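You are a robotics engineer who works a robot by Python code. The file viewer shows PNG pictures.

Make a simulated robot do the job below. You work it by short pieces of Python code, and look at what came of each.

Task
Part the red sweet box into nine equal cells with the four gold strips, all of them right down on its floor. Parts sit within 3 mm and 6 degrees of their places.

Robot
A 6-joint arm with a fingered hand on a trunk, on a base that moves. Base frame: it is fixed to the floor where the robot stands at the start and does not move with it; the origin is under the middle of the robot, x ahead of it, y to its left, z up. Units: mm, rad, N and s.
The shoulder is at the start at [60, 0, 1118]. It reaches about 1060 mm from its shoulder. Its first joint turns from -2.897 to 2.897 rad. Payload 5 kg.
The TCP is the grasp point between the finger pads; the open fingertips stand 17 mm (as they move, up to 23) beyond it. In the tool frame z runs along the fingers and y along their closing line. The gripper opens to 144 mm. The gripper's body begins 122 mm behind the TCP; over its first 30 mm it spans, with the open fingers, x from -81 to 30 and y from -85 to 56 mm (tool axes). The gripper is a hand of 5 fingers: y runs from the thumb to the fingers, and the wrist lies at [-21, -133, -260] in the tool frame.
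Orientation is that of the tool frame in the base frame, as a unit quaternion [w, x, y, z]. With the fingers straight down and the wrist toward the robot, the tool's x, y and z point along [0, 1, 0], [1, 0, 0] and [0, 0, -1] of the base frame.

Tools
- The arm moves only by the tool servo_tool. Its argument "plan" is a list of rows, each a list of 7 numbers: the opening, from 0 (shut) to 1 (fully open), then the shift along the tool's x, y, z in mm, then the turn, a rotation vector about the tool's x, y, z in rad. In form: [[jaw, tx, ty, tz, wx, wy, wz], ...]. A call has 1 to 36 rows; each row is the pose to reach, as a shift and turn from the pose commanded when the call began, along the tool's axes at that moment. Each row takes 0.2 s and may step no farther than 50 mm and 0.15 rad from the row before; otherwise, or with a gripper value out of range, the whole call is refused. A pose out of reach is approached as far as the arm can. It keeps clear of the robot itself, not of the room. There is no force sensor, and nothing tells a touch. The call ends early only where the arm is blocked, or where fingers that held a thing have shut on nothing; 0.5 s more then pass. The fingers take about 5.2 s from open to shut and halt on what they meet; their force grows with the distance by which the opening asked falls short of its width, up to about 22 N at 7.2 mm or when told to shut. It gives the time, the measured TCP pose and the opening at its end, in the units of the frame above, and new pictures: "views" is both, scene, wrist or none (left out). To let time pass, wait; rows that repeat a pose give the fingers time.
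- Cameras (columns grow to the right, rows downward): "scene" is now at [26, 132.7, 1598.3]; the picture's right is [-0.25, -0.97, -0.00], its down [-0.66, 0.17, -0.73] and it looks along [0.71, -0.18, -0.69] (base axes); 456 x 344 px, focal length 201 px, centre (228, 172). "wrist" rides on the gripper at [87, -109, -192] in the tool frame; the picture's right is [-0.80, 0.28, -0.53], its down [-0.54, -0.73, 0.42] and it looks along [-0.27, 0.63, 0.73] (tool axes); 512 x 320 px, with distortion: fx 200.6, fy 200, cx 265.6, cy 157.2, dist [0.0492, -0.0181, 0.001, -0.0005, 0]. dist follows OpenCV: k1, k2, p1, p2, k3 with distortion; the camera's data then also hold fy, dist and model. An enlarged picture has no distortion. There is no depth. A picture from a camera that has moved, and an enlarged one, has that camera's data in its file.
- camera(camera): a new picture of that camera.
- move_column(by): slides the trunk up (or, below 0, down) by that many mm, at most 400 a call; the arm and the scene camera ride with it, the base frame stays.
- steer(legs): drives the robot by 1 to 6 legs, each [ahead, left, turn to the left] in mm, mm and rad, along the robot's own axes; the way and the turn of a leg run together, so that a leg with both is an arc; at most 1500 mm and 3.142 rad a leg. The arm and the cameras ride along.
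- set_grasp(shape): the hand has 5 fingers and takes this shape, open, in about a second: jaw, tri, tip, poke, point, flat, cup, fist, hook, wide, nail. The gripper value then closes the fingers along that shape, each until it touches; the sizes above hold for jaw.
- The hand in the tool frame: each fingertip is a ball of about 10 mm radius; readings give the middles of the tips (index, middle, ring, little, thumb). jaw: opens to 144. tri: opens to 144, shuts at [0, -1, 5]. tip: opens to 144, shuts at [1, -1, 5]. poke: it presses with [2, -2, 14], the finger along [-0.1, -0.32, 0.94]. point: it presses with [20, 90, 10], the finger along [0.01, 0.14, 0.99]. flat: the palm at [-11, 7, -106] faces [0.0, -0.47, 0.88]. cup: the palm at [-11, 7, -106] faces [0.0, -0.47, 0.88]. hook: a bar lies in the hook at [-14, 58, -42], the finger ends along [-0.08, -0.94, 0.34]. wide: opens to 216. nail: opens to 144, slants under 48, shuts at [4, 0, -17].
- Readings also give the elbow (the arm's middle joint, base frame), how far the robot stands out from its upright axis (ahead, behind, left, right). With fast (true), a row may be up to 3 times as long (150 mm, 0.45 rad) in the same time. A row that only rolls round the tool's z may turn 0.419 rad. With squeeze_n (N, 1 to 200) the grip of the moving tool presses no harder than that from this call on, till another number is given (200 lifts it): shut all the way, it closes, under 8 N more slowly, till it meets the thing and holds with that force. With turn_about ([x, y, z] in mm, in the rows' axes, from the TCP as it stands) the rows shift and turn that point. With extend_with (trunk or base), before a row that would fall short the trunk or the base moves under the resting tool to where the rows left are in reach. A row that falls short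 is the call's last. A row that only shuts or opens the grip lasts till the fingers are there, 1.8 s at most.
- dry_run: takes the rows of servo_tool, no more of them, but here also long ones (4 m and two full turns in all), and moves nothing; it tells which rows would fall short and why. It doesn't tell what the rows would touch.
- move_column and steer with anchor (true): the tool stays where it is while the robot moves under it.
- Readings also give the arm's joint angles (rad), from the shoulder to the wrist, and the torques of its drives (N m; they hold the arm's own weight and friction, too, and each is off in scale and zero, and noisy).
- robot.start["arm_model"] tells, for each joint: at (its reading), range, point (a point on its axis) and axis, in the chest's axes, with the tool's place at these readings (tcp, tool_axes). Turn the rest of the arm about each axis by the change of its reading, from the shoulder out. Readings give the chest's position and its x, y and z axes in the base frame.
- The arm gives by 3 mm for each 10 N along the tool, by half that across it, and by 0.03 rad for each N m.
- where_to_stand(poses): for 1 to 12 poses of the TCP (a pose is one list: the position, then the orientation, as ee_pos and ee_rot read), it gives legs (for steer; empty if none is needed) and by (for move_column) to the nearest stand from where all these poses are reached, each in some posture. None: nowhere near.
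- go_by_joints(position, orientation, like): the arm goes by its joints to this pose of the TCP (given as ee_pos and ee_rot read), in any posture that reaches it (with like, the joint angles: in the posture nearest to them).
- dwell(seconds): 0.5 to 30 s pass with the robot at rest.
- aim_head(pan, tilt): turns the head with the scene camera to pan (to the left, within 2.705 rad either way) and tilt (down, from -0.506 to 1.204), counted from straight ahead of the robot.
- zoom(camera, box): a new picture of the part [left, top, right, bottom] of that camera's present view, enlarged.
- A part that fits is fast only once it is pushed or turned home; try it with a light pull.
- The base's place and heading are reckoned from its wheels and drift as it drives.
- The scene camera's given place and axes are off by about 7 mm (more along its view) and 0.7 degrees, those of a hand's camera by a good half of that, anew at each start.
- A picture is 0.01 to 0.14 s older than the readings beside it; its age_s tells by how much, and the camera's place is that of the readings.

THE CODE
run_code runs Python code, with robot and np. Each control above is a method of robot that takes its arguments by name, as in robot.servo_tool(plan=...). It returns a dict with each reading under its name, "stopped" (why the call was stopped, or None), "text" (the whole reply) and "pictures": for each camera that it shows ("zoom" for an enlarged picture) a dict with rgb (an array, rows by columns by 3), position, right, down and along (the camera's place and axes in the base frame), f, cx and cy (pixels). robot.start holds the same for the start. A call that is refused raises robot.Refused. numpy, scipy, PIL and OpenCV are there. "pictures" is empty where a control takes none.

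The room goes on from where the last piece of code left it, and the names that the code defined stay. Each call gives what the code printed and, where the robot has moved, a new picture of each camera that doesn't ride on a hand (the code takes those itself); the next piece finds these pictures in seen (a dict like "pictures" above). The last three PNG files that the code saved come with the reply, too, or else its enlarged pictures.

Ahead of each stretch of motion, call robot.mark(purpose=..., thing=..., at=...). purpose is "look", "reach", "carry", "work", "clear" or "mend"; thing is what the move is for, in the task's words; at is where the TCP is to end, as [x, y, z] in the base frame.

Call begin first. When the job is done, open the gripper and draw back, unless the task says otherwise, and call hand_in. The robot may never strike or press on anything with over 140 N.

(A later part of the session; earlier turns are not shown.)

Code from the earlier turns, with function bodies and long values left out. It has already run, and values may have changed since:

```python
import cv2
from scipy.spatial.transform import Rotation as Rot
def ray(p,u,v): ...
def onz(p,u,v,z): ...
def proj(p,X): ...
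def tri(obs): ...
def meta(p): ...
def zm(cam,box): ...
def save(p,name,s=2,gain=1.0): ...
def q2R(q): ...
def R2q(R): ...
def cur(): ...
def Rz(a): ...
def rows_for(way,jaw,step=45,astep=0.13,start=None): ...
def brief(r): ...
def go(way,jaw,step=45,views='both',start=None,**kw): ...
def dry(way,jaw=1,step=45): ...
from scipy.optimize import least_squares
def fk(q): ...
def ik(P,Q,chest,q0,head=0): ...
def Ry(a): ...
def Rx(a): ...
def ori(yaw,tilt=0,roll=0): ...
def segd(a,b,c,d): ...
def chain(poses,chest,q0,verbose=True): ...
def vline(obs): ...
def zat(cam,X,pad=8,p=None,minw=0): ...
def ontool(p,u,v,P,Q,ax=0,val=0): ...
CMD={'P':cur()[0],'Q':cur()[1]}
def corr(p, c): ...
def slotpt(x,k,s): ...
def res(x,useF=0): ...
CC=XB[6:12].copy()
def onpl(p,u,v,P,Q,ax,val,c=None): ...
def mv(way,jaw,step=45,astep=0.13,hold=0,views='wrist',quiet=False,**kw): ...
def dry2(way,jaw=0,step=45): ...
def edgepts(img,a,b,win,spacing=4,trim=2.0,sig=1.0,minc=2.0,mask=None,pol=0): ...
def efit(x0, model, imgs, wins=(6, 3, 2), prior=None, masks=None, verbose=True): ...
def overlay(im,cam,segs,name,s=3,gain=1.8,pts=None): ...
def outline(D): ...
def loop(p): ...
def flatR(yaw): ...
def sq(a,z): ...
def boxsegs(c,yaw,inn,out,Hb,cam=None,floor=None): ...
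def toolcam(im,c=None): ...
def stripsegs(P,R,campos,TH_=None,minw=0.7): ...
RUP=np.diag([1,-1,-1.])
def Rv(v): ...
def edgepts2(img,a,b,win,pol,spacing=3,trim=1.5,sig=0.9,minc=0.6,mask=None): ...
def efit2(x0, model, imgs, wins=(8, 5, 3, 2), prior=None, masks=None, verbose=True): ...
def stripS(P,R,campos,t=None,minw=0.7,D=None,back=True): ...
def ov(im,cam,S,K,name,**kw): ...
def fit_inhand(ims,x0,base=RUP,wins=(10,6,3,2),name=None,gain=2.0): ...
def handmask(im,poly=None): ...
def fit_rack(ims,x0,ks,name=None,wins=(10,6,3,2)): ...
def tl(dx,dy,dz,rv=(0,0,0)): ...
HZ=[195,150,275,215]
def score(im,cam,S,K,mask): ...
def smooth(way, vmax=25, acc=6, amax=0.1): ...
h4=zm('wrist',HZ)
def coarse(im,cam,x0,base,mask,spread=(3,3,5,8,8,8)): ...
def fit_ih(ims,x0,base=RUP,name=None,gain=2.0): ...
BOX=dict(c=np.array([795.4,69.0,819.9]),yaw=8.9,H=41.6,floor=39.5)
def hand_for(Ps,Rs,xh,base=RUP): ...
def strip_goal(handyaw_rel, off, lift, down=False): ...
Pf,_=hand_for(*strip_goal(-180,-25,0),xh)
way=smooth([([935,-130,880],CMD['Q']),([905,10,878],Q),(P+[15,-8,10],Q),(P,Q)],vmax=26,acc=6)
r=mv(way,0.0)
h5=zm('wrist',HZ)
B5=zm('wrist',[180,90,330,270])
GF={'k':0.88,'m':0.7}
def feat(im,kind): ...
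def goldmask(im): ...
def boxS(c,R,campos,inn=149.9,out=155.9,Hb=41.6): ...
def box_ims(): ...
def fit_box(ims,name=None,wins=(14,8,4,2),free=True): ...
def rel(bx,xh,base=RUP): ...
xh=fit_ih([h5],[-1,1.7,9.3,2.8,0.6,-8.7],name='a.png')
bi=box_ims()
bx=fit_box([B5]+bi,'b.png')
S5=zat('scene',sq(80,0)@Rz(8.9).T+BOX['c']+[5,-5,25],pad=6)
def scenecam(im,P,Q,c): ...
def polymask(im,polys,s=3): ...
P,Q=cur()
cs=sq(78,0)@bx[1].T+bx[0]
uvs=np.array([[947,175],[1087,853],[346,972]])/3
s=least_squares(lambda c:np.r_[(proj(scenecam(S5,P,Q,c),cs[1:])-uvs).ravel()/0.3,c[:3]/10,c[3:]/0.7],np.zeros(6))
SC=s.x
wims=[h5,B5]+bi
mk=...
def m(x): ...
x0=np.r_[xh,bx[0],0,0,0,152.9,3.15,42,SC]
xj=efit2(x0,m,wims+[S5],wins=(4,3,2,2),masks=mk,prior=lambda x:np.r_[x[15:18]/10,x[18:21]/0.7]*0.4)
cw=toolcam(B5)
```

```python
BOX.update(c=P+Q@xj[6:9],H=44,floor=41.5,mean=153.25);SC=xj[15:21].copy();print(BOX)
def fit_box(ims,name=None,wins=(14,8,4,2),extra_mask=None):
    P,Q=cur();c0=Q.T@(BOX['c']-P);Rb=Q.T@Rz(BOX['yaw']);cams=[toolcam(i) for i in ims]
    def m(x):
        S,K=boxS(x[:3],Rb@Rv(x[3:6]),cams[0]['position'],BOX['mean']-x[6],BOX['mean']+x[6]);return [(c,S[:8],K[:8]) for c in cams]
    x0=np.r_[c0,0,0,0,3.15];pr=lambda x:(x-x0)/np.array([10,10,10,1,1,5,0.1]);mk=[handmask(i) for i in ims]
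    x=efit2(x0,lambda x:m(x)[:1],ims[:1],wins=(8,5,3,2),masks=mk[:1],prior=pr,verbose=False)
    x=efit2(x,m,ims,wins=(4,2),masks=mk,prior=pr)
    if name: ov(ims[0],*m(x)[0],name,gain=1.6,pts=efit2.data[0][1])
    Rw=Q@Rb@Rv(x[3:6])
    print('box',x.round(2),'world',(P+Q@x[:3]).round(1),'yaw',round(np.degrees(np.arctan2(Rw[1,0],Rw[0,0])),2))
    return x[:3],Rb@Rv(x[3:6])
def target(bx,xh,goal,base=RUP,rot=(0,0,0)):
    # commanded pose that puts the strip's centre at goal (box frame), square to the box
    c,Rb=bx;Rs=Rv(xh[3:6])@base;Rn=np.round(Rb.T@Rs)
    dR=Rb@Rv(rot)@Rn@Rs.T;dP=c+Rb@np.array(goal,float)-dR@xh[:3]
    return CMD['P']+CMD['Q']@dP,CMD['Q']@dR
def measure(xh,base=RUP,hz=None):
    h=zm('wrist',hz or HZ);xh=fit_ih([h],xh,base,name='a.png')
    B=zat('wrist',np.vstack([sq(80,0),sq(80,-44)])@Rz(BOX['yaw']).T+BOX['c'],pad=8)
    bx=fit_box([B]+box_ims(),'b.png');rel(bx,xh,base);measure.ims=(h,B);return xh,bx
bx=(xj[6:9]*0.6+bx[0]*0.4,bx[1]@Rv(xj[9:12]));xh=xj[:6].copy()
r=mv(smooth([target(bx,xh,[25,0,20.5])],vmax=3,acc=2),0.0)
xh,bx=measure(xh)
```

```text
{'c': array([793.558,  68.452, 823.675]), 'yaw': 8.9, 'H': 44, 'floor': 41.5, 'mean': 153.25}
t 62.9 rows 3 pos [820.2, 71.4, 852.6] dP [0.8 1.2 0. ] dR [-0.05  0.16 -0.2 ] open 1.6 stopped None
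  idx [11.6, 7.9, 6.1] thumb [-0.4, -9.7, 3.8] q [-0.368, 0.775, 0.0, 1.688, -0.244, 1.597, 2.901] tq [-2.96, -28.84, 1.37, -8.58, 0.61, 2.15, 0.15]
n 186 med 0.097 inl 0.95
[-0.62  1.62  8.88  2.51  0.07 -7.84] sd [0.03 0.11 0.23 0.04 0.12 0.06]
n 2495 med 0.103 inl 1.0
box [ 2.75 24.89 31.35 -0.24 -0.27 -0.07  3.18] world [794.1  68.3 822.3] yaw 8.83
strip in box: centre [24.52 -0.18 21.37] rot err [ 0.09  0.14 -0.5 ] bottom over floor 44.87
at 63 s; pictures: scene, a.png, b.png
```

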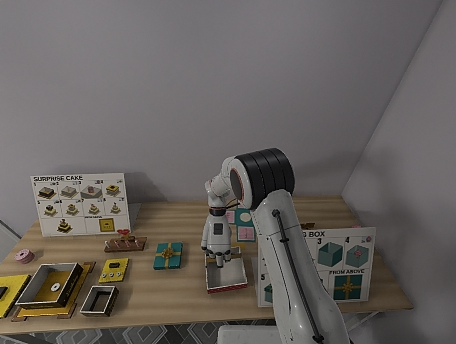

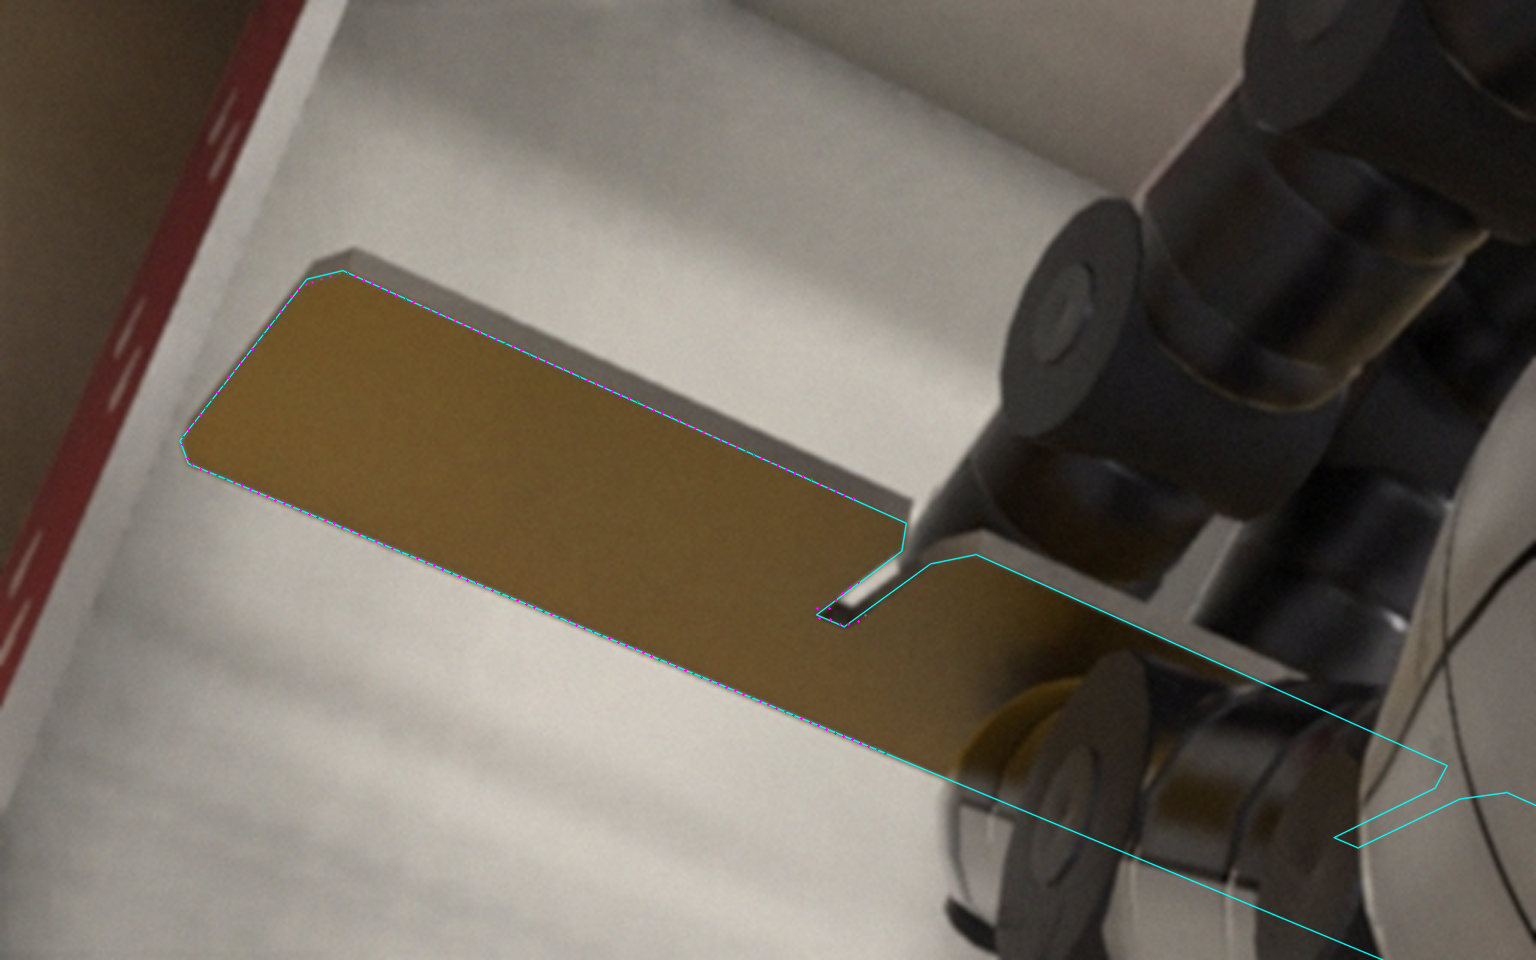

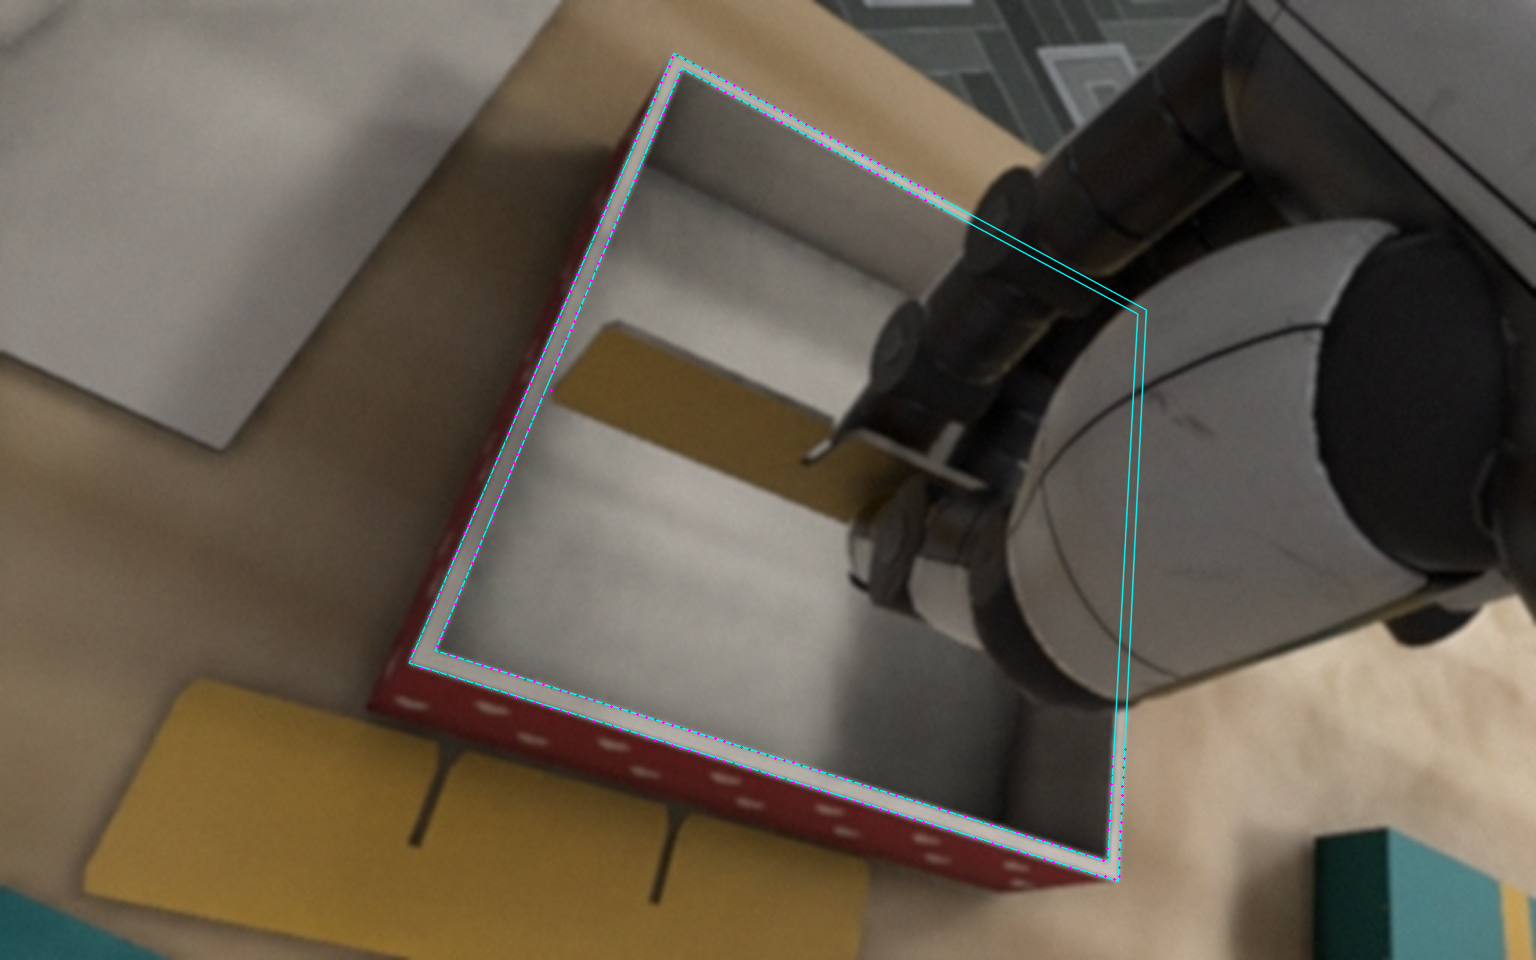

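```python
r=mv([(*target(bx,xh,[25,0,11]),3),(*target(bx,xh,[25,0,-13]),6),(*target(bx,xh,[25,0,-16.5]),3)],0.0)
xh,bx=measure(xh)
```

```text
t 65.2 rows 10 pos [820.8, 70.9, 814.6] dP [ 0.7  0.6 -0.1] dR [-0.05 -0.09 -0.21] open 1.3 stopped None
  idx [11.6, 7.9, 6.1] thumb [-0.4, -9.7, 3.8] q [-0.372, 0.852, 0.0, 1.667, -0.216, 1.518, 2.916] tq [-2.69, -30.0, 1.41, -8.25, 0.43, 2.1, 0.15]
n 175 med 0.253 inl 0.94
[-3.84  4.96 14.96  3.8  -7.83 -3.22] sd [0.03 0.13 0.26 0.05 0.13 0.08]
n 2506 med 0.12 inl 1.0
box [ 2.25 27.29 -6.87 -0.23 -0.32 -0.09  3.19] world [793.8  68.2 822.4] yaw 8.81
strip in box: centre [ 22.06   3.06 -22.72] rot err [ 7.65 -2.04 -4.76] bottom over floor 0.78
at 65 s; pictures: scene, a.png, b.png
```

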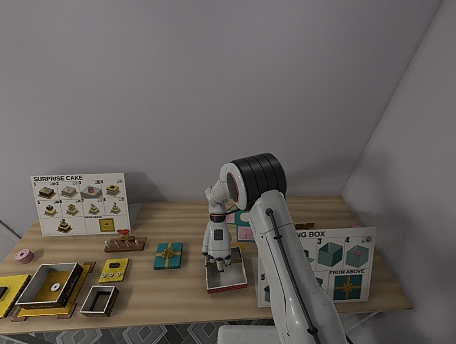

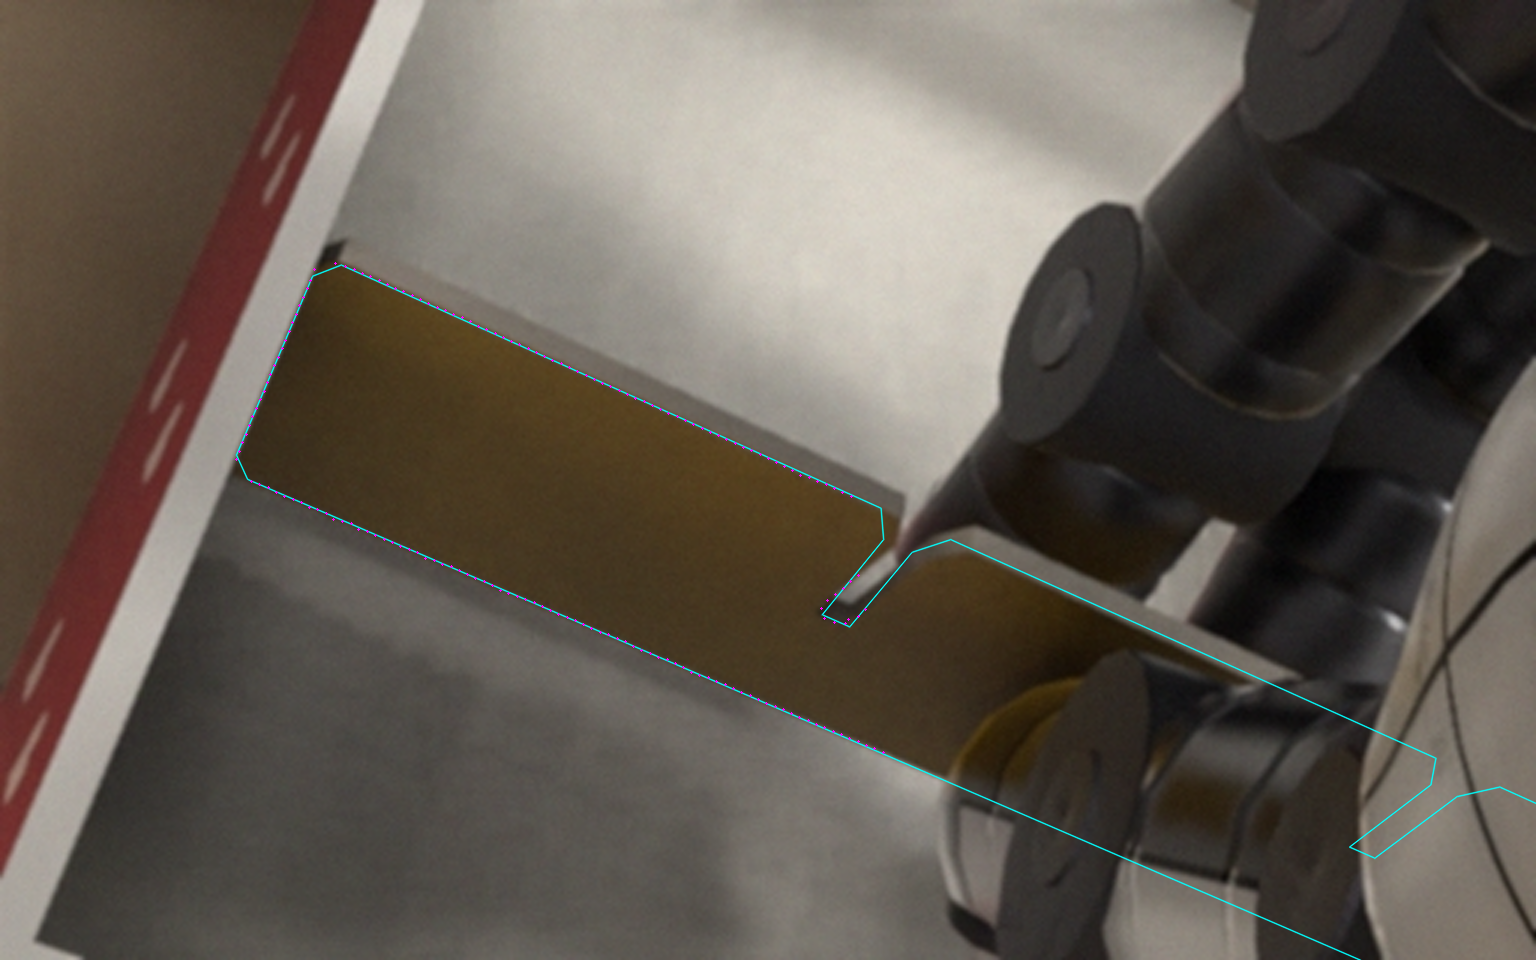

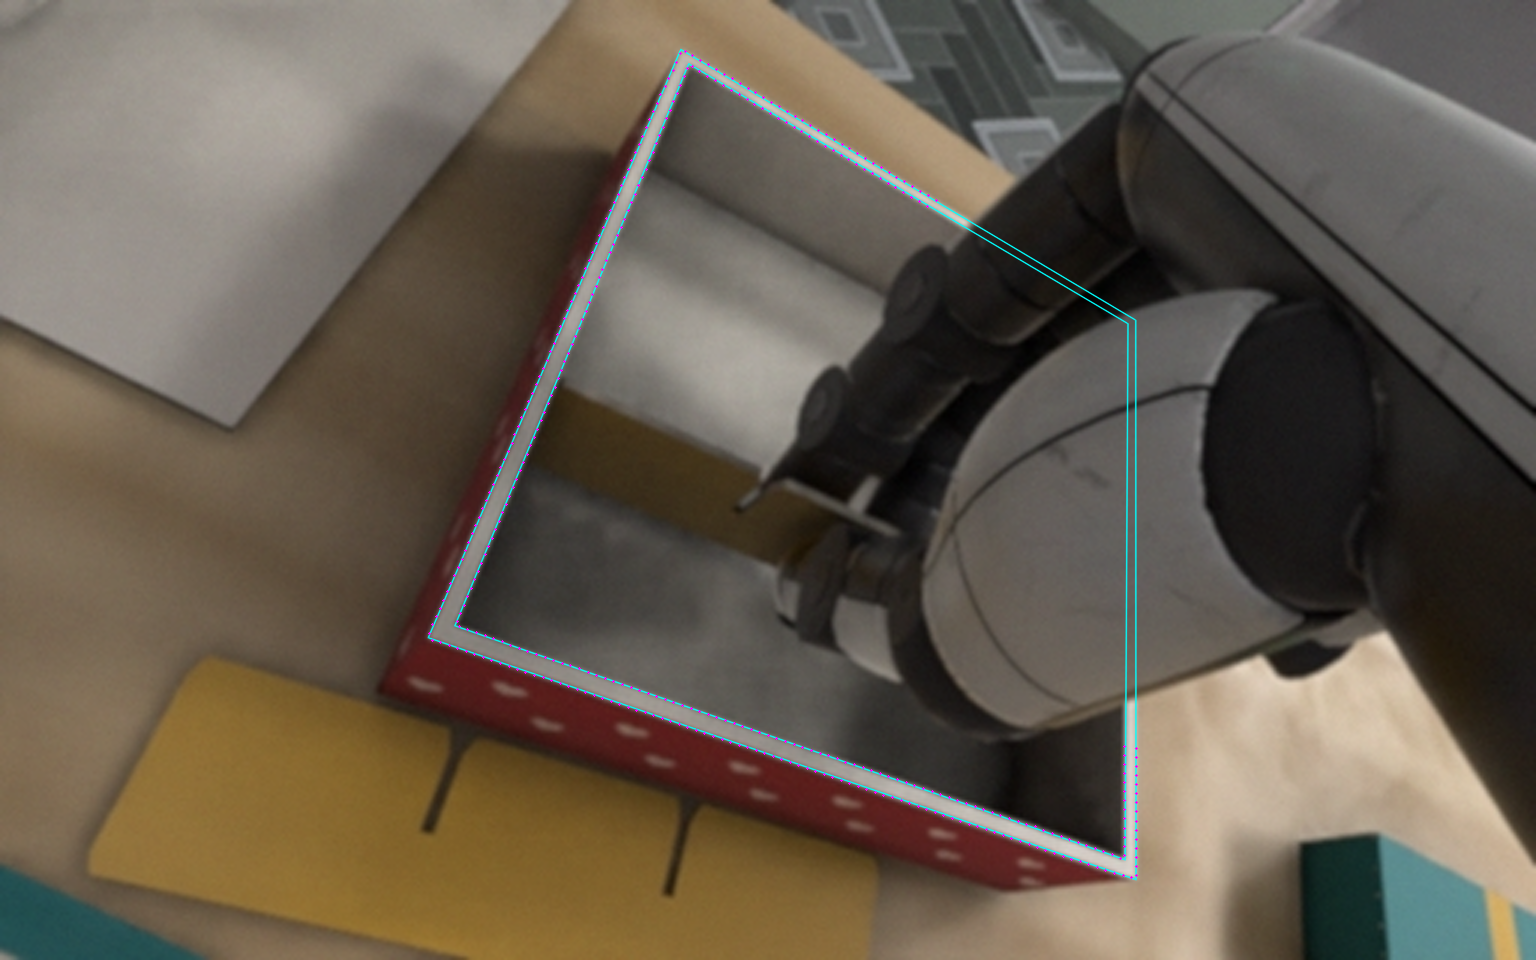

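```python
THUMB=[(640,300),(570,335),(548,392),(515,390),(494,402),(488,428),(530,462),(585,485),(640,470),(725,455),(800,560),(900,640),(1024,640),(1024,340),(700,190)]
def wallmask(im,bx):
    cam=toolcam(im);o=bx[1].T@(cam['position']-bx[0]);M=np.zeros(im['rgb'].shape[:2],np.uint8)
    for (A,B),n in zip(loop(sq(74.2,0)),[(1,0,0),(0,-1,0),(-1,0,0),(0,1,0)]):
        n=np.array(n)
        if o@n>70:
            uv=proj(cam,np.array([A,B,B+40*n,A+40*n])@bx[1].T+bx[0]);cv2.fillPoly(M,[uv.astype(np.int32)],1)
    return M>0
def fit_in(h,x0,base=RUP,bx=None,sig=(1,1,1,2,1,1),name='a.png',wins=(6,4,3,2),gain=2.0):
    cam=toolcam(h);mk=handmask(h,THUMB)
    if bx is not None: mk=mk|wallmask(h,bx)
    def m(x): return [(cam,*stripS(x[:3],Rv(x[3:6])@base,cam['position'],back=False))]
    x=efit2(x0,m,[h],wins=wins,masks=[mk],prior=lambda x:(x-np.array(x0))/np.array(sig))
    ov(h,*m(x)[0],name,gain=gain,pts=efit2.data[0][1]);print(x.round(2),'sd',efit2.sd.round(2));return x
xprev=fit_in(h5,[-0.62,1.62,8.88,2.51,0.07,-7.84])
xh=fit_in(measure.ims[0],xprev,bx=bx,sig=(.3,.3,.3,2,0.5,0.5));rel(bx,xh)
xh2=fit_in(measure.ims[0],xprev,bx=bx,sig=(3,3,3,5,5,5));rel(bx,xh2)
S6=zat('scene',sq(80,0)@Rz(8.9).T+BOX['c']+[0,-5,5],pad=6);save(S6,'c.png',3,1.5)
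```

```text
n 250 med 0.124 inl 0.94
[-0.58  1.52  8.85  2.45  0.28 -7.87] sd [0.03 0.07 0.14 0.03 0.1  0.06]
n 216 med 0.14 inl 0.94
[-0.34  1.46  8.95  2.35 -0.07 -7.2 ] sd [0.06 0.05 0.1  0.03 0.13 0.07]
strip in box: centre [ 25.3   -0.91 -16.85] rot err [ 0.09 -0.06 -0.63] bottom over floor 6.65
n 218 med 0.141 inl 0.97
[-0.37  0.94  7.93  2.24 -1.13 -6.63] sd [0.28 0.5  0.95 0.14 0.22 0.12]
strip in box: centre [ 25.85  -0.95 -15.85] rot err [ 1.14 -0.02 -1.23] bottom over floor 7.65
at 65 s; pictures: a.png, c.png
```

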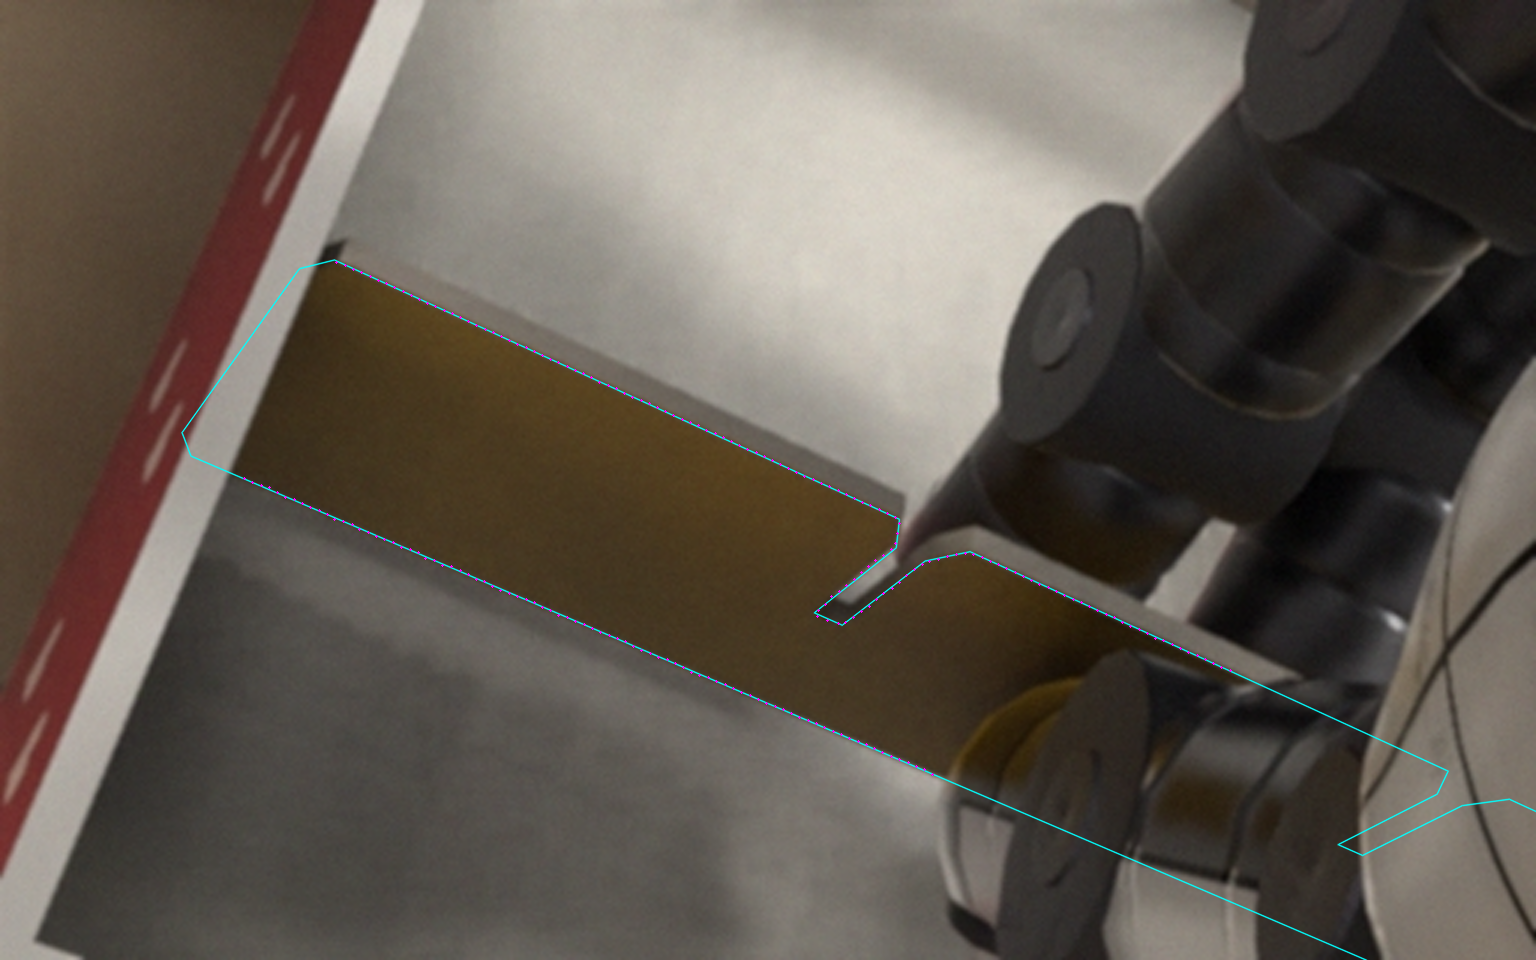

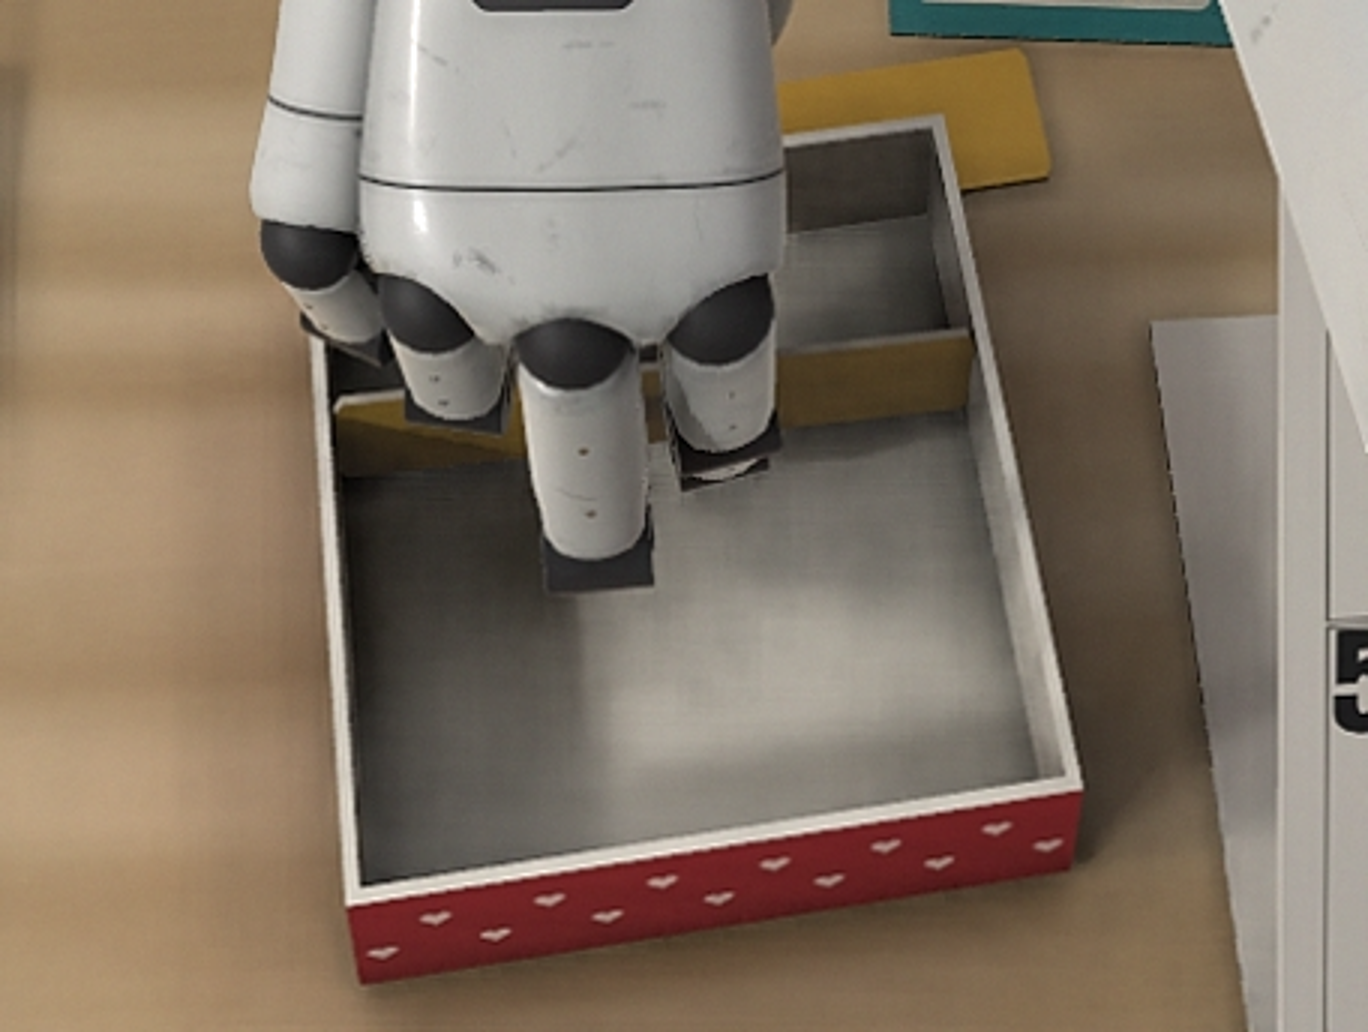

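```python
def joint(h,Sim,xh,bx,base=RUP,sig=(1,1,1,2,1,1),name='c.png',polys=None):
    P,Q=cur();cam=toolcam(h);xh=np.array(xh,float)
    mk=[handmask(h,THUMB)|wallmask(h,bx),polymask(Sim,polys) if polys else None]
    def mb(c):
        sc=scenecam(Sim,P,Q,c);S,K=boxS(bx[0],bx[1],sc['position'],BOX['mean']-3.17,BOX['mean']+3.17);K[1]=None;return [(sc,S[:8],K[:8])]
    prc=lambda c:np.r_[(c-SC)[:3]/2,(c-SC)[3:]/0.3]*0.4
    c=efit2(SC,mb,[Sim],wins=(6,3,2),masks=mk[1:],prior=prc,verbose=False)
    sc=scenecam(Sim,P,Q,c)
    def m(x): return [(k,*stripS(x[:3],Rv(x[3:6])@base,k['position'],back=False)) for k in (cam,sc)]
    x=efit2(xh,m,[h,Sim],wins=(5,3,2),masks=mk,prior=lambda x:(x-xh)/np.array(sig))
    ov(Sim,*m(x)[1],name,gain=1.6,pts=efit2.data[1][1]);print('joint',x.round(2),'sd',efit2.sd.round(2));rel(bx,x,base);joint.sc=sc
    return x
xh=joint(measure.ims[0],S6,xh,bx)
print('floor',ontool(joint.sc,850/3,225/3,bx[0],bx[1],0,75.1),'bottom',ontool(joint.sc,700/3,928/3,bx[0],bx[1],0,-78.1))
print('mid PIP',[ontool(joint.sc,600/3,589/3,np.zeros(3),np.eye(3),2,z).round(1) for z in (-20,-40,-60)])
```

```text
n 307 med 0.186 inl 0.95
joint [-0.62  1.34  8.7   2.38 -1.25 -6.56] sd [0.03 0.02 0.04 0.03 0.04 0.02]
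strip in box: centre [ 25.46  -0.64 -16.61] rot err [ 1.25 -0.17 -1.29] bottom over floor 6.89
floor [ 75.1   -55.57  -41.959] bottom [-78.1     4.099 -42.802]
mid PIP [array([-12.5,  58.4, -20. ]), array([-11.9,  68. , -40. ]), array([-11.3,  77.5, -60. ])]
at 65 s; pictures: c.png
```

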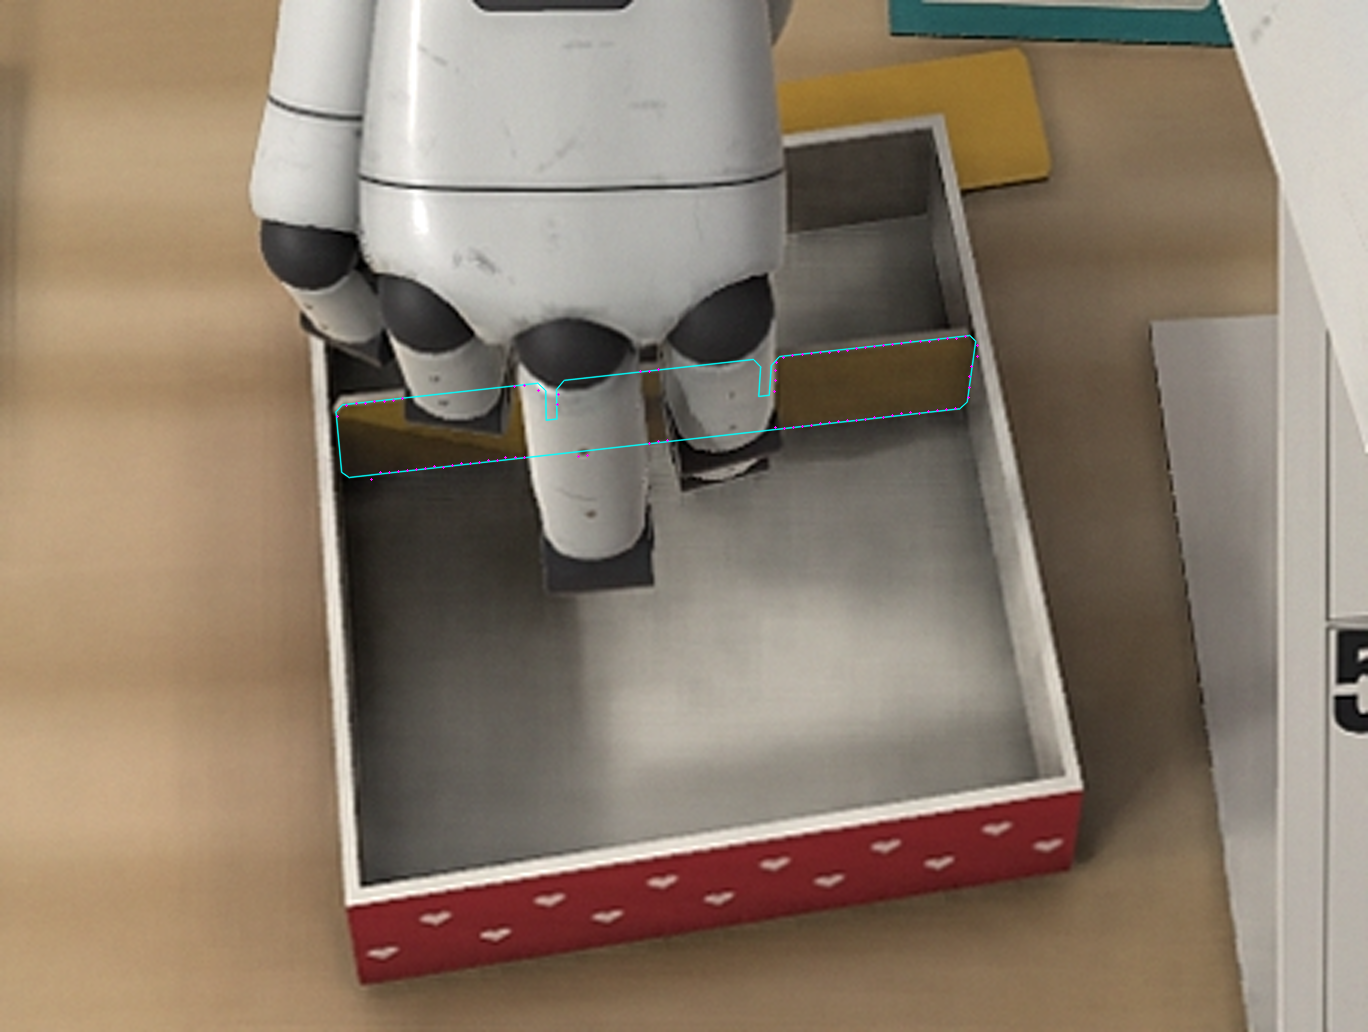

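```python
def measure(xh,base=RUP,hz=None,sig=(1,1,1,2,1,1),scene=True):
    h=zm('wrist',hz or HZ)
    B=zat('wrist',np.vstack([sq(80,0),sq(80,-44)])@Rz(BOX['yaw']).T+BOX['c'],pad=8)
    bx=fit_box([B]+box_ims(),'b.png')
    xh=fit_in(h,xh,base,bx,sig,wins=(10,6,3,2));rel(bx,xh,base);Sim=None
    if scene:
        Sim=zat('scene',np.vstack([sq(82,-20),sq(82,30)])@Rz(BOX['yaw']).T+BOX['c'],pad=4,p=corr(robot.camera(camera='scene')['pictures']['scene'],SC))
        xh=joint(h,Sim,xh,bx,base,sig)
    measure.ims=(h,B,Sim);return xh,bx
r=mv([(*target(bx,xh,[25,0,-20],rot=(0,0,0.2)),2),(*target(bx,xh,[25,0,-23.3],rot=(0,0,0.2)),1.2)],0.0)
xh,bx=measure(xh)
```

```text
t 66.4 rows 5 pos [820.0, 72.7, 807.8] dP [ 0.4  1.6 -0.3] dR [0.03 0.01 0.19] open 1.3 stopped None
  idx [11.6, 7.9, 6.1] thumb [-0.4, -9.7, 3.8] q [-0.391, 0.873, 0.0, 1.651, -0.243, 1.524, 2.922] tq [-2.87, -29.97, 0.58, -7.85, 0.52, 2.09, 0.2]
n 2489 med 0.111 inl 1.0
box [  2.76  26.8  -13.07  -0.28  -0.38   0.1    3.19] world [793.8  69.  821.9] yaw 9.0
n 220 med 0.158 inl 0.95
[-0.44  1.29  8.71  2.41 -1.32 -6.41] sd [0.1  0.15 0.29 0.05 0.18 0.1 ]
strip in box: centre [ 24.7    0.07 -22.93] rot err [0.22 0.12 0.26] bottom over floor 0.57
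n 311 med 0.203 inl 0.89
joint [-0.62  1.31  8.74  2.43 -1.85 -6.13] sd [0.03 0.02 0.05 0.03 0.05 0.03]
strip in box: centre [ 24.69   0.25 -22.96] rot err [ 0.73  0.06 -0.04] bottom over floor 0.54
at 66 s; pictures: scene, b.png, a.png, c.png
```

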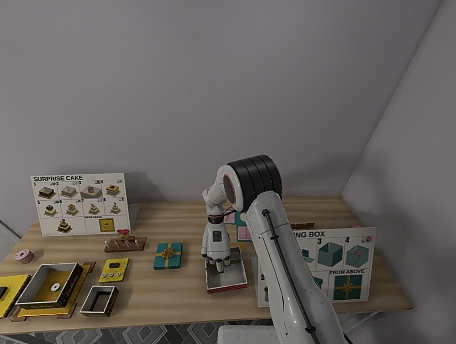

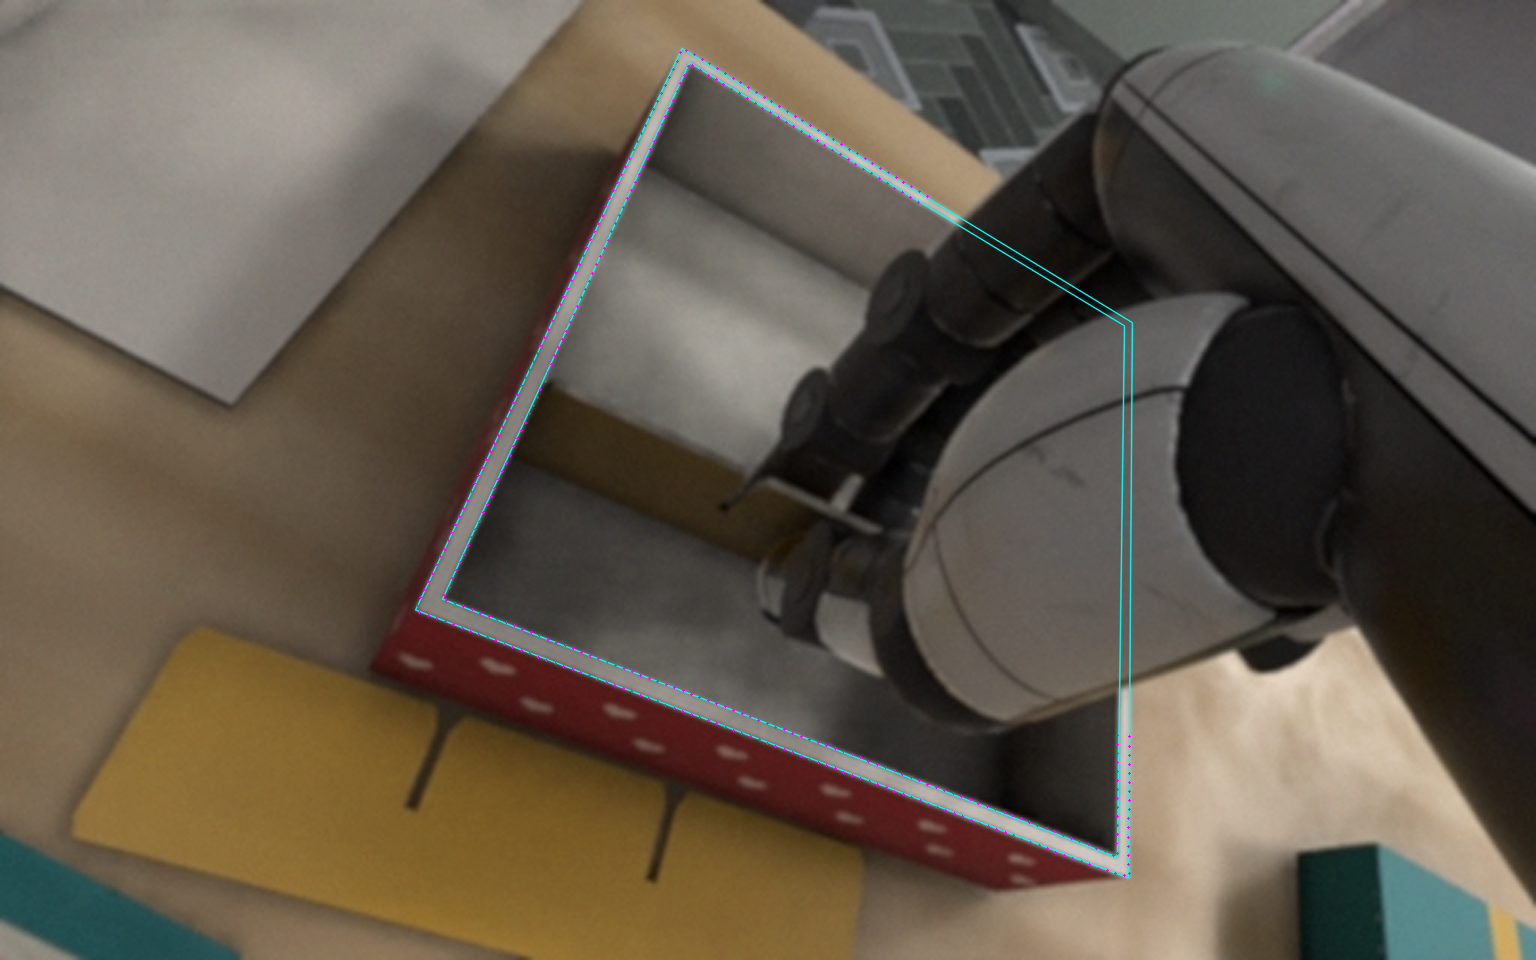

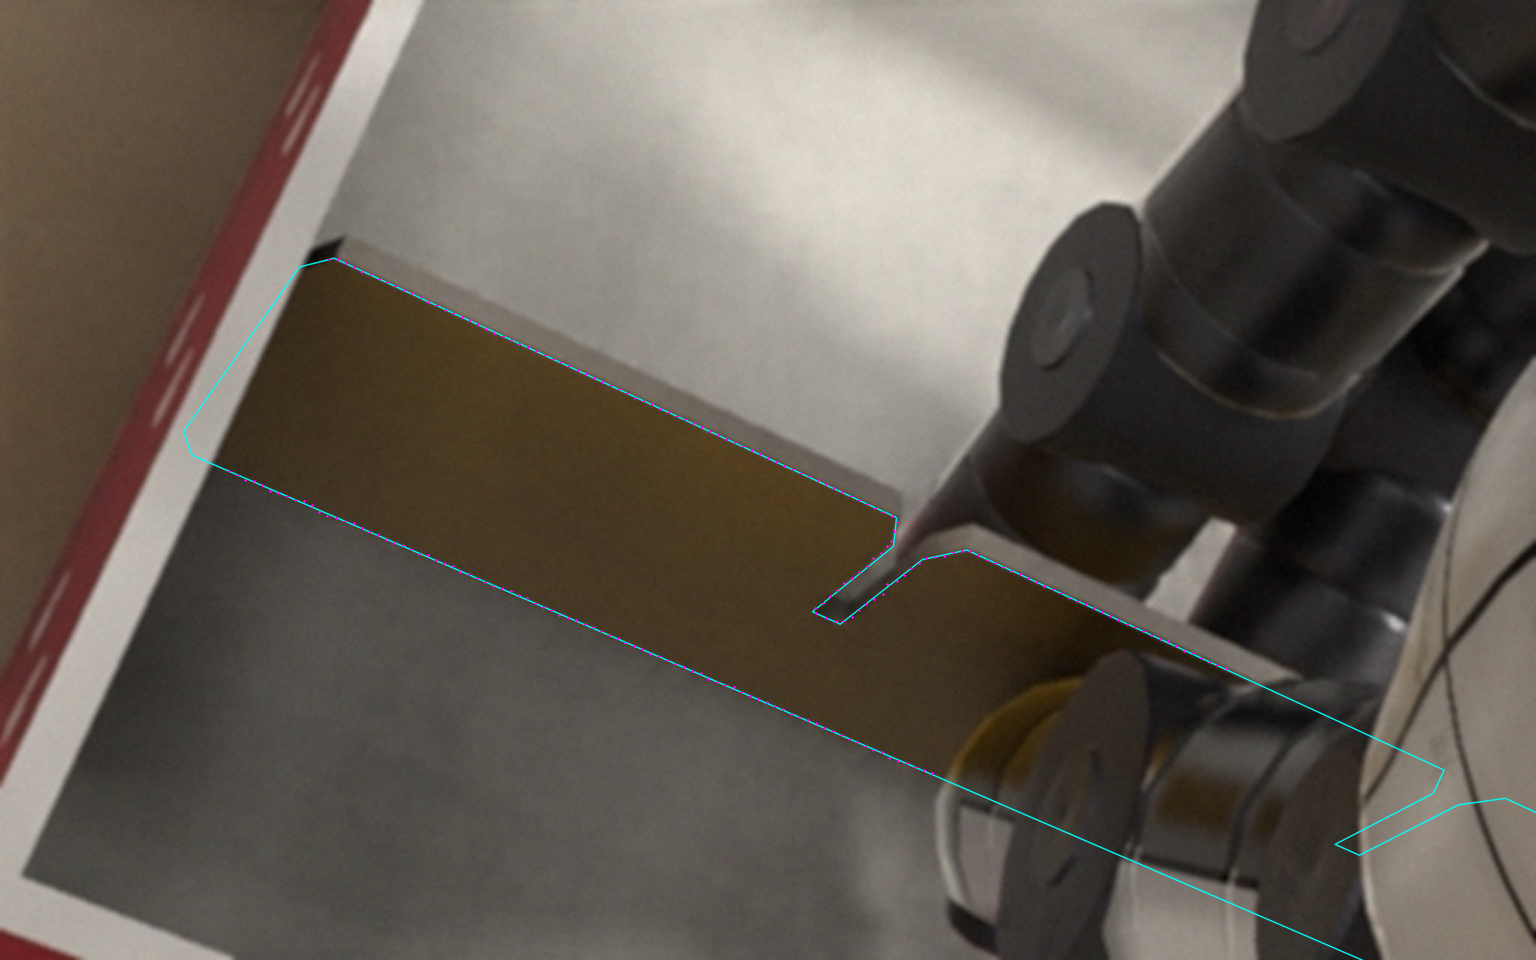

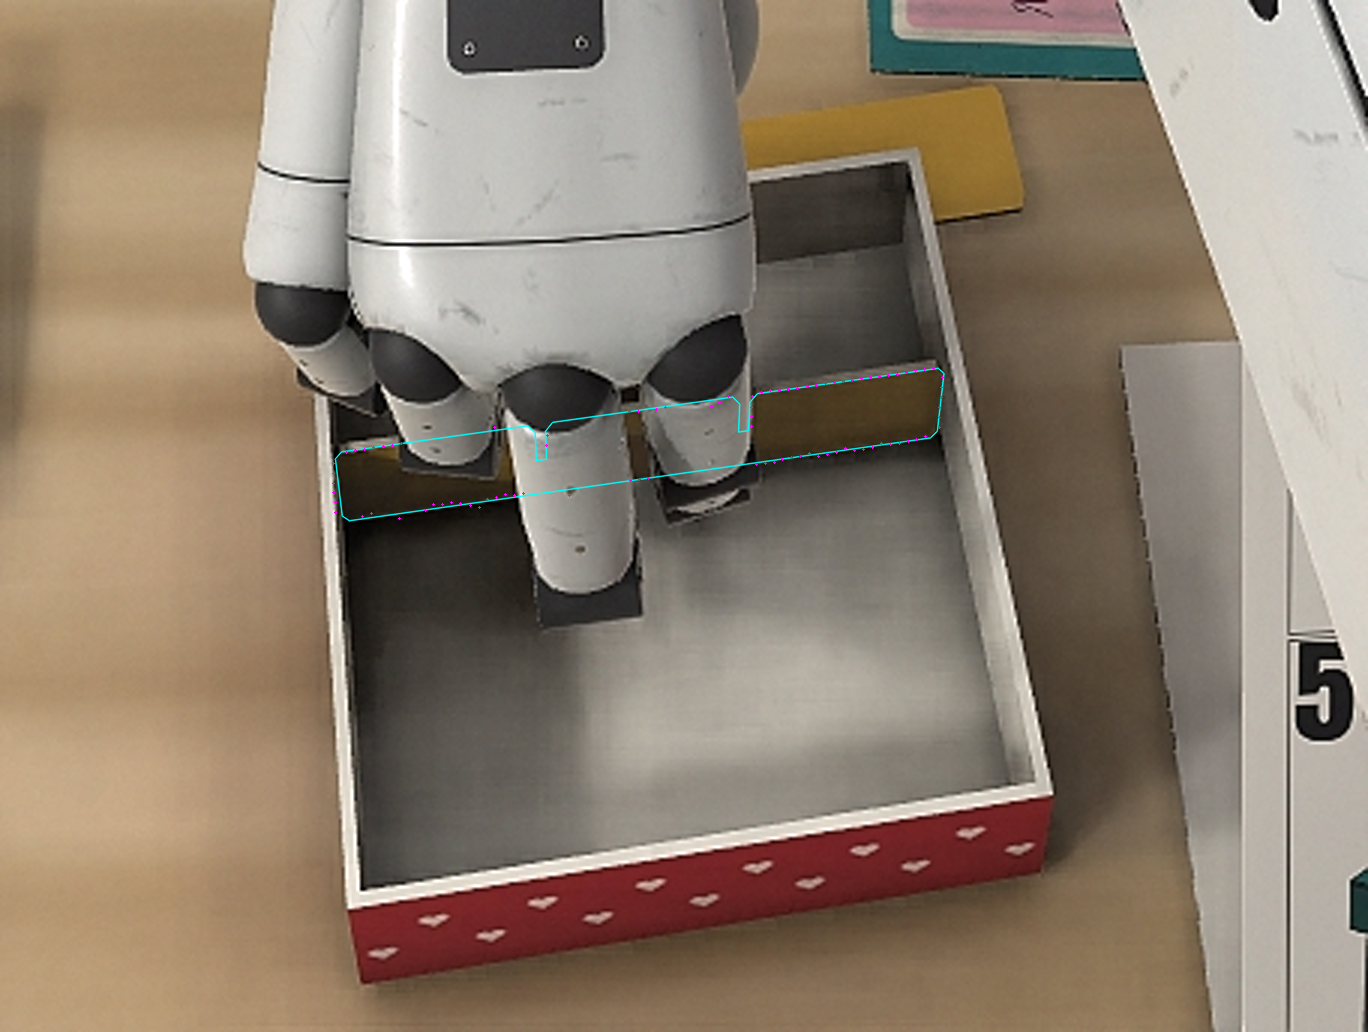

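```python
r=mv([(CMD['P']+[0.15,0,-1.2],CMD['Q'],0.6)],0.0)
xh,bx=measure(xh)
```

```text
t 67.3 rows 3 pos [820.5, 72.3, 808.4] dP [0.7 1.2 1.5] dR [0.03 0.01 0.19] open 1.3 stopped None
  idx [11.6, 7.9, 6.1] thumb [-0.4, -9.7, 3.8] q [-0.389, 0.876, 0.0, 1.648, -0.243, 1.525, 2.922] tq [-2.62, -28.62, 1.07, -8.32, 0.3, 1.9, 0.12]
n 2495 med 0.1 inl 1.0
box [  2.68  27.29 -14.34  -0.29  -0.39   0.11   3.19] world [793.9  68.7 823.8] yaw 9.01
n 218 med 0.193 inl 0.97
[-0.69  1.51  8.55  1.23 -1.24 -6.11] sd [0.11 0.15 0.29 0.05 0.18 0.1 ]
strip in box: centre [ 24.93   0.19 -24.05] rot err [ 0.19  1.31 -0.07] bottom over floor -0.55
n 304 med 0.205 inl 0.91
joint [-0.62  1.43  8.42  1.21 -1.14 -6.16] sd [0.03 0.02 0.05 0.03 0.05 0.03]
strip in box: centre [ 25.     0.12 -23.92] rot err [ 0.1   1.33 -0.02] bottom over floor -0.42
at 67 s; pictures: scene, b.png, a.png, c.png
```

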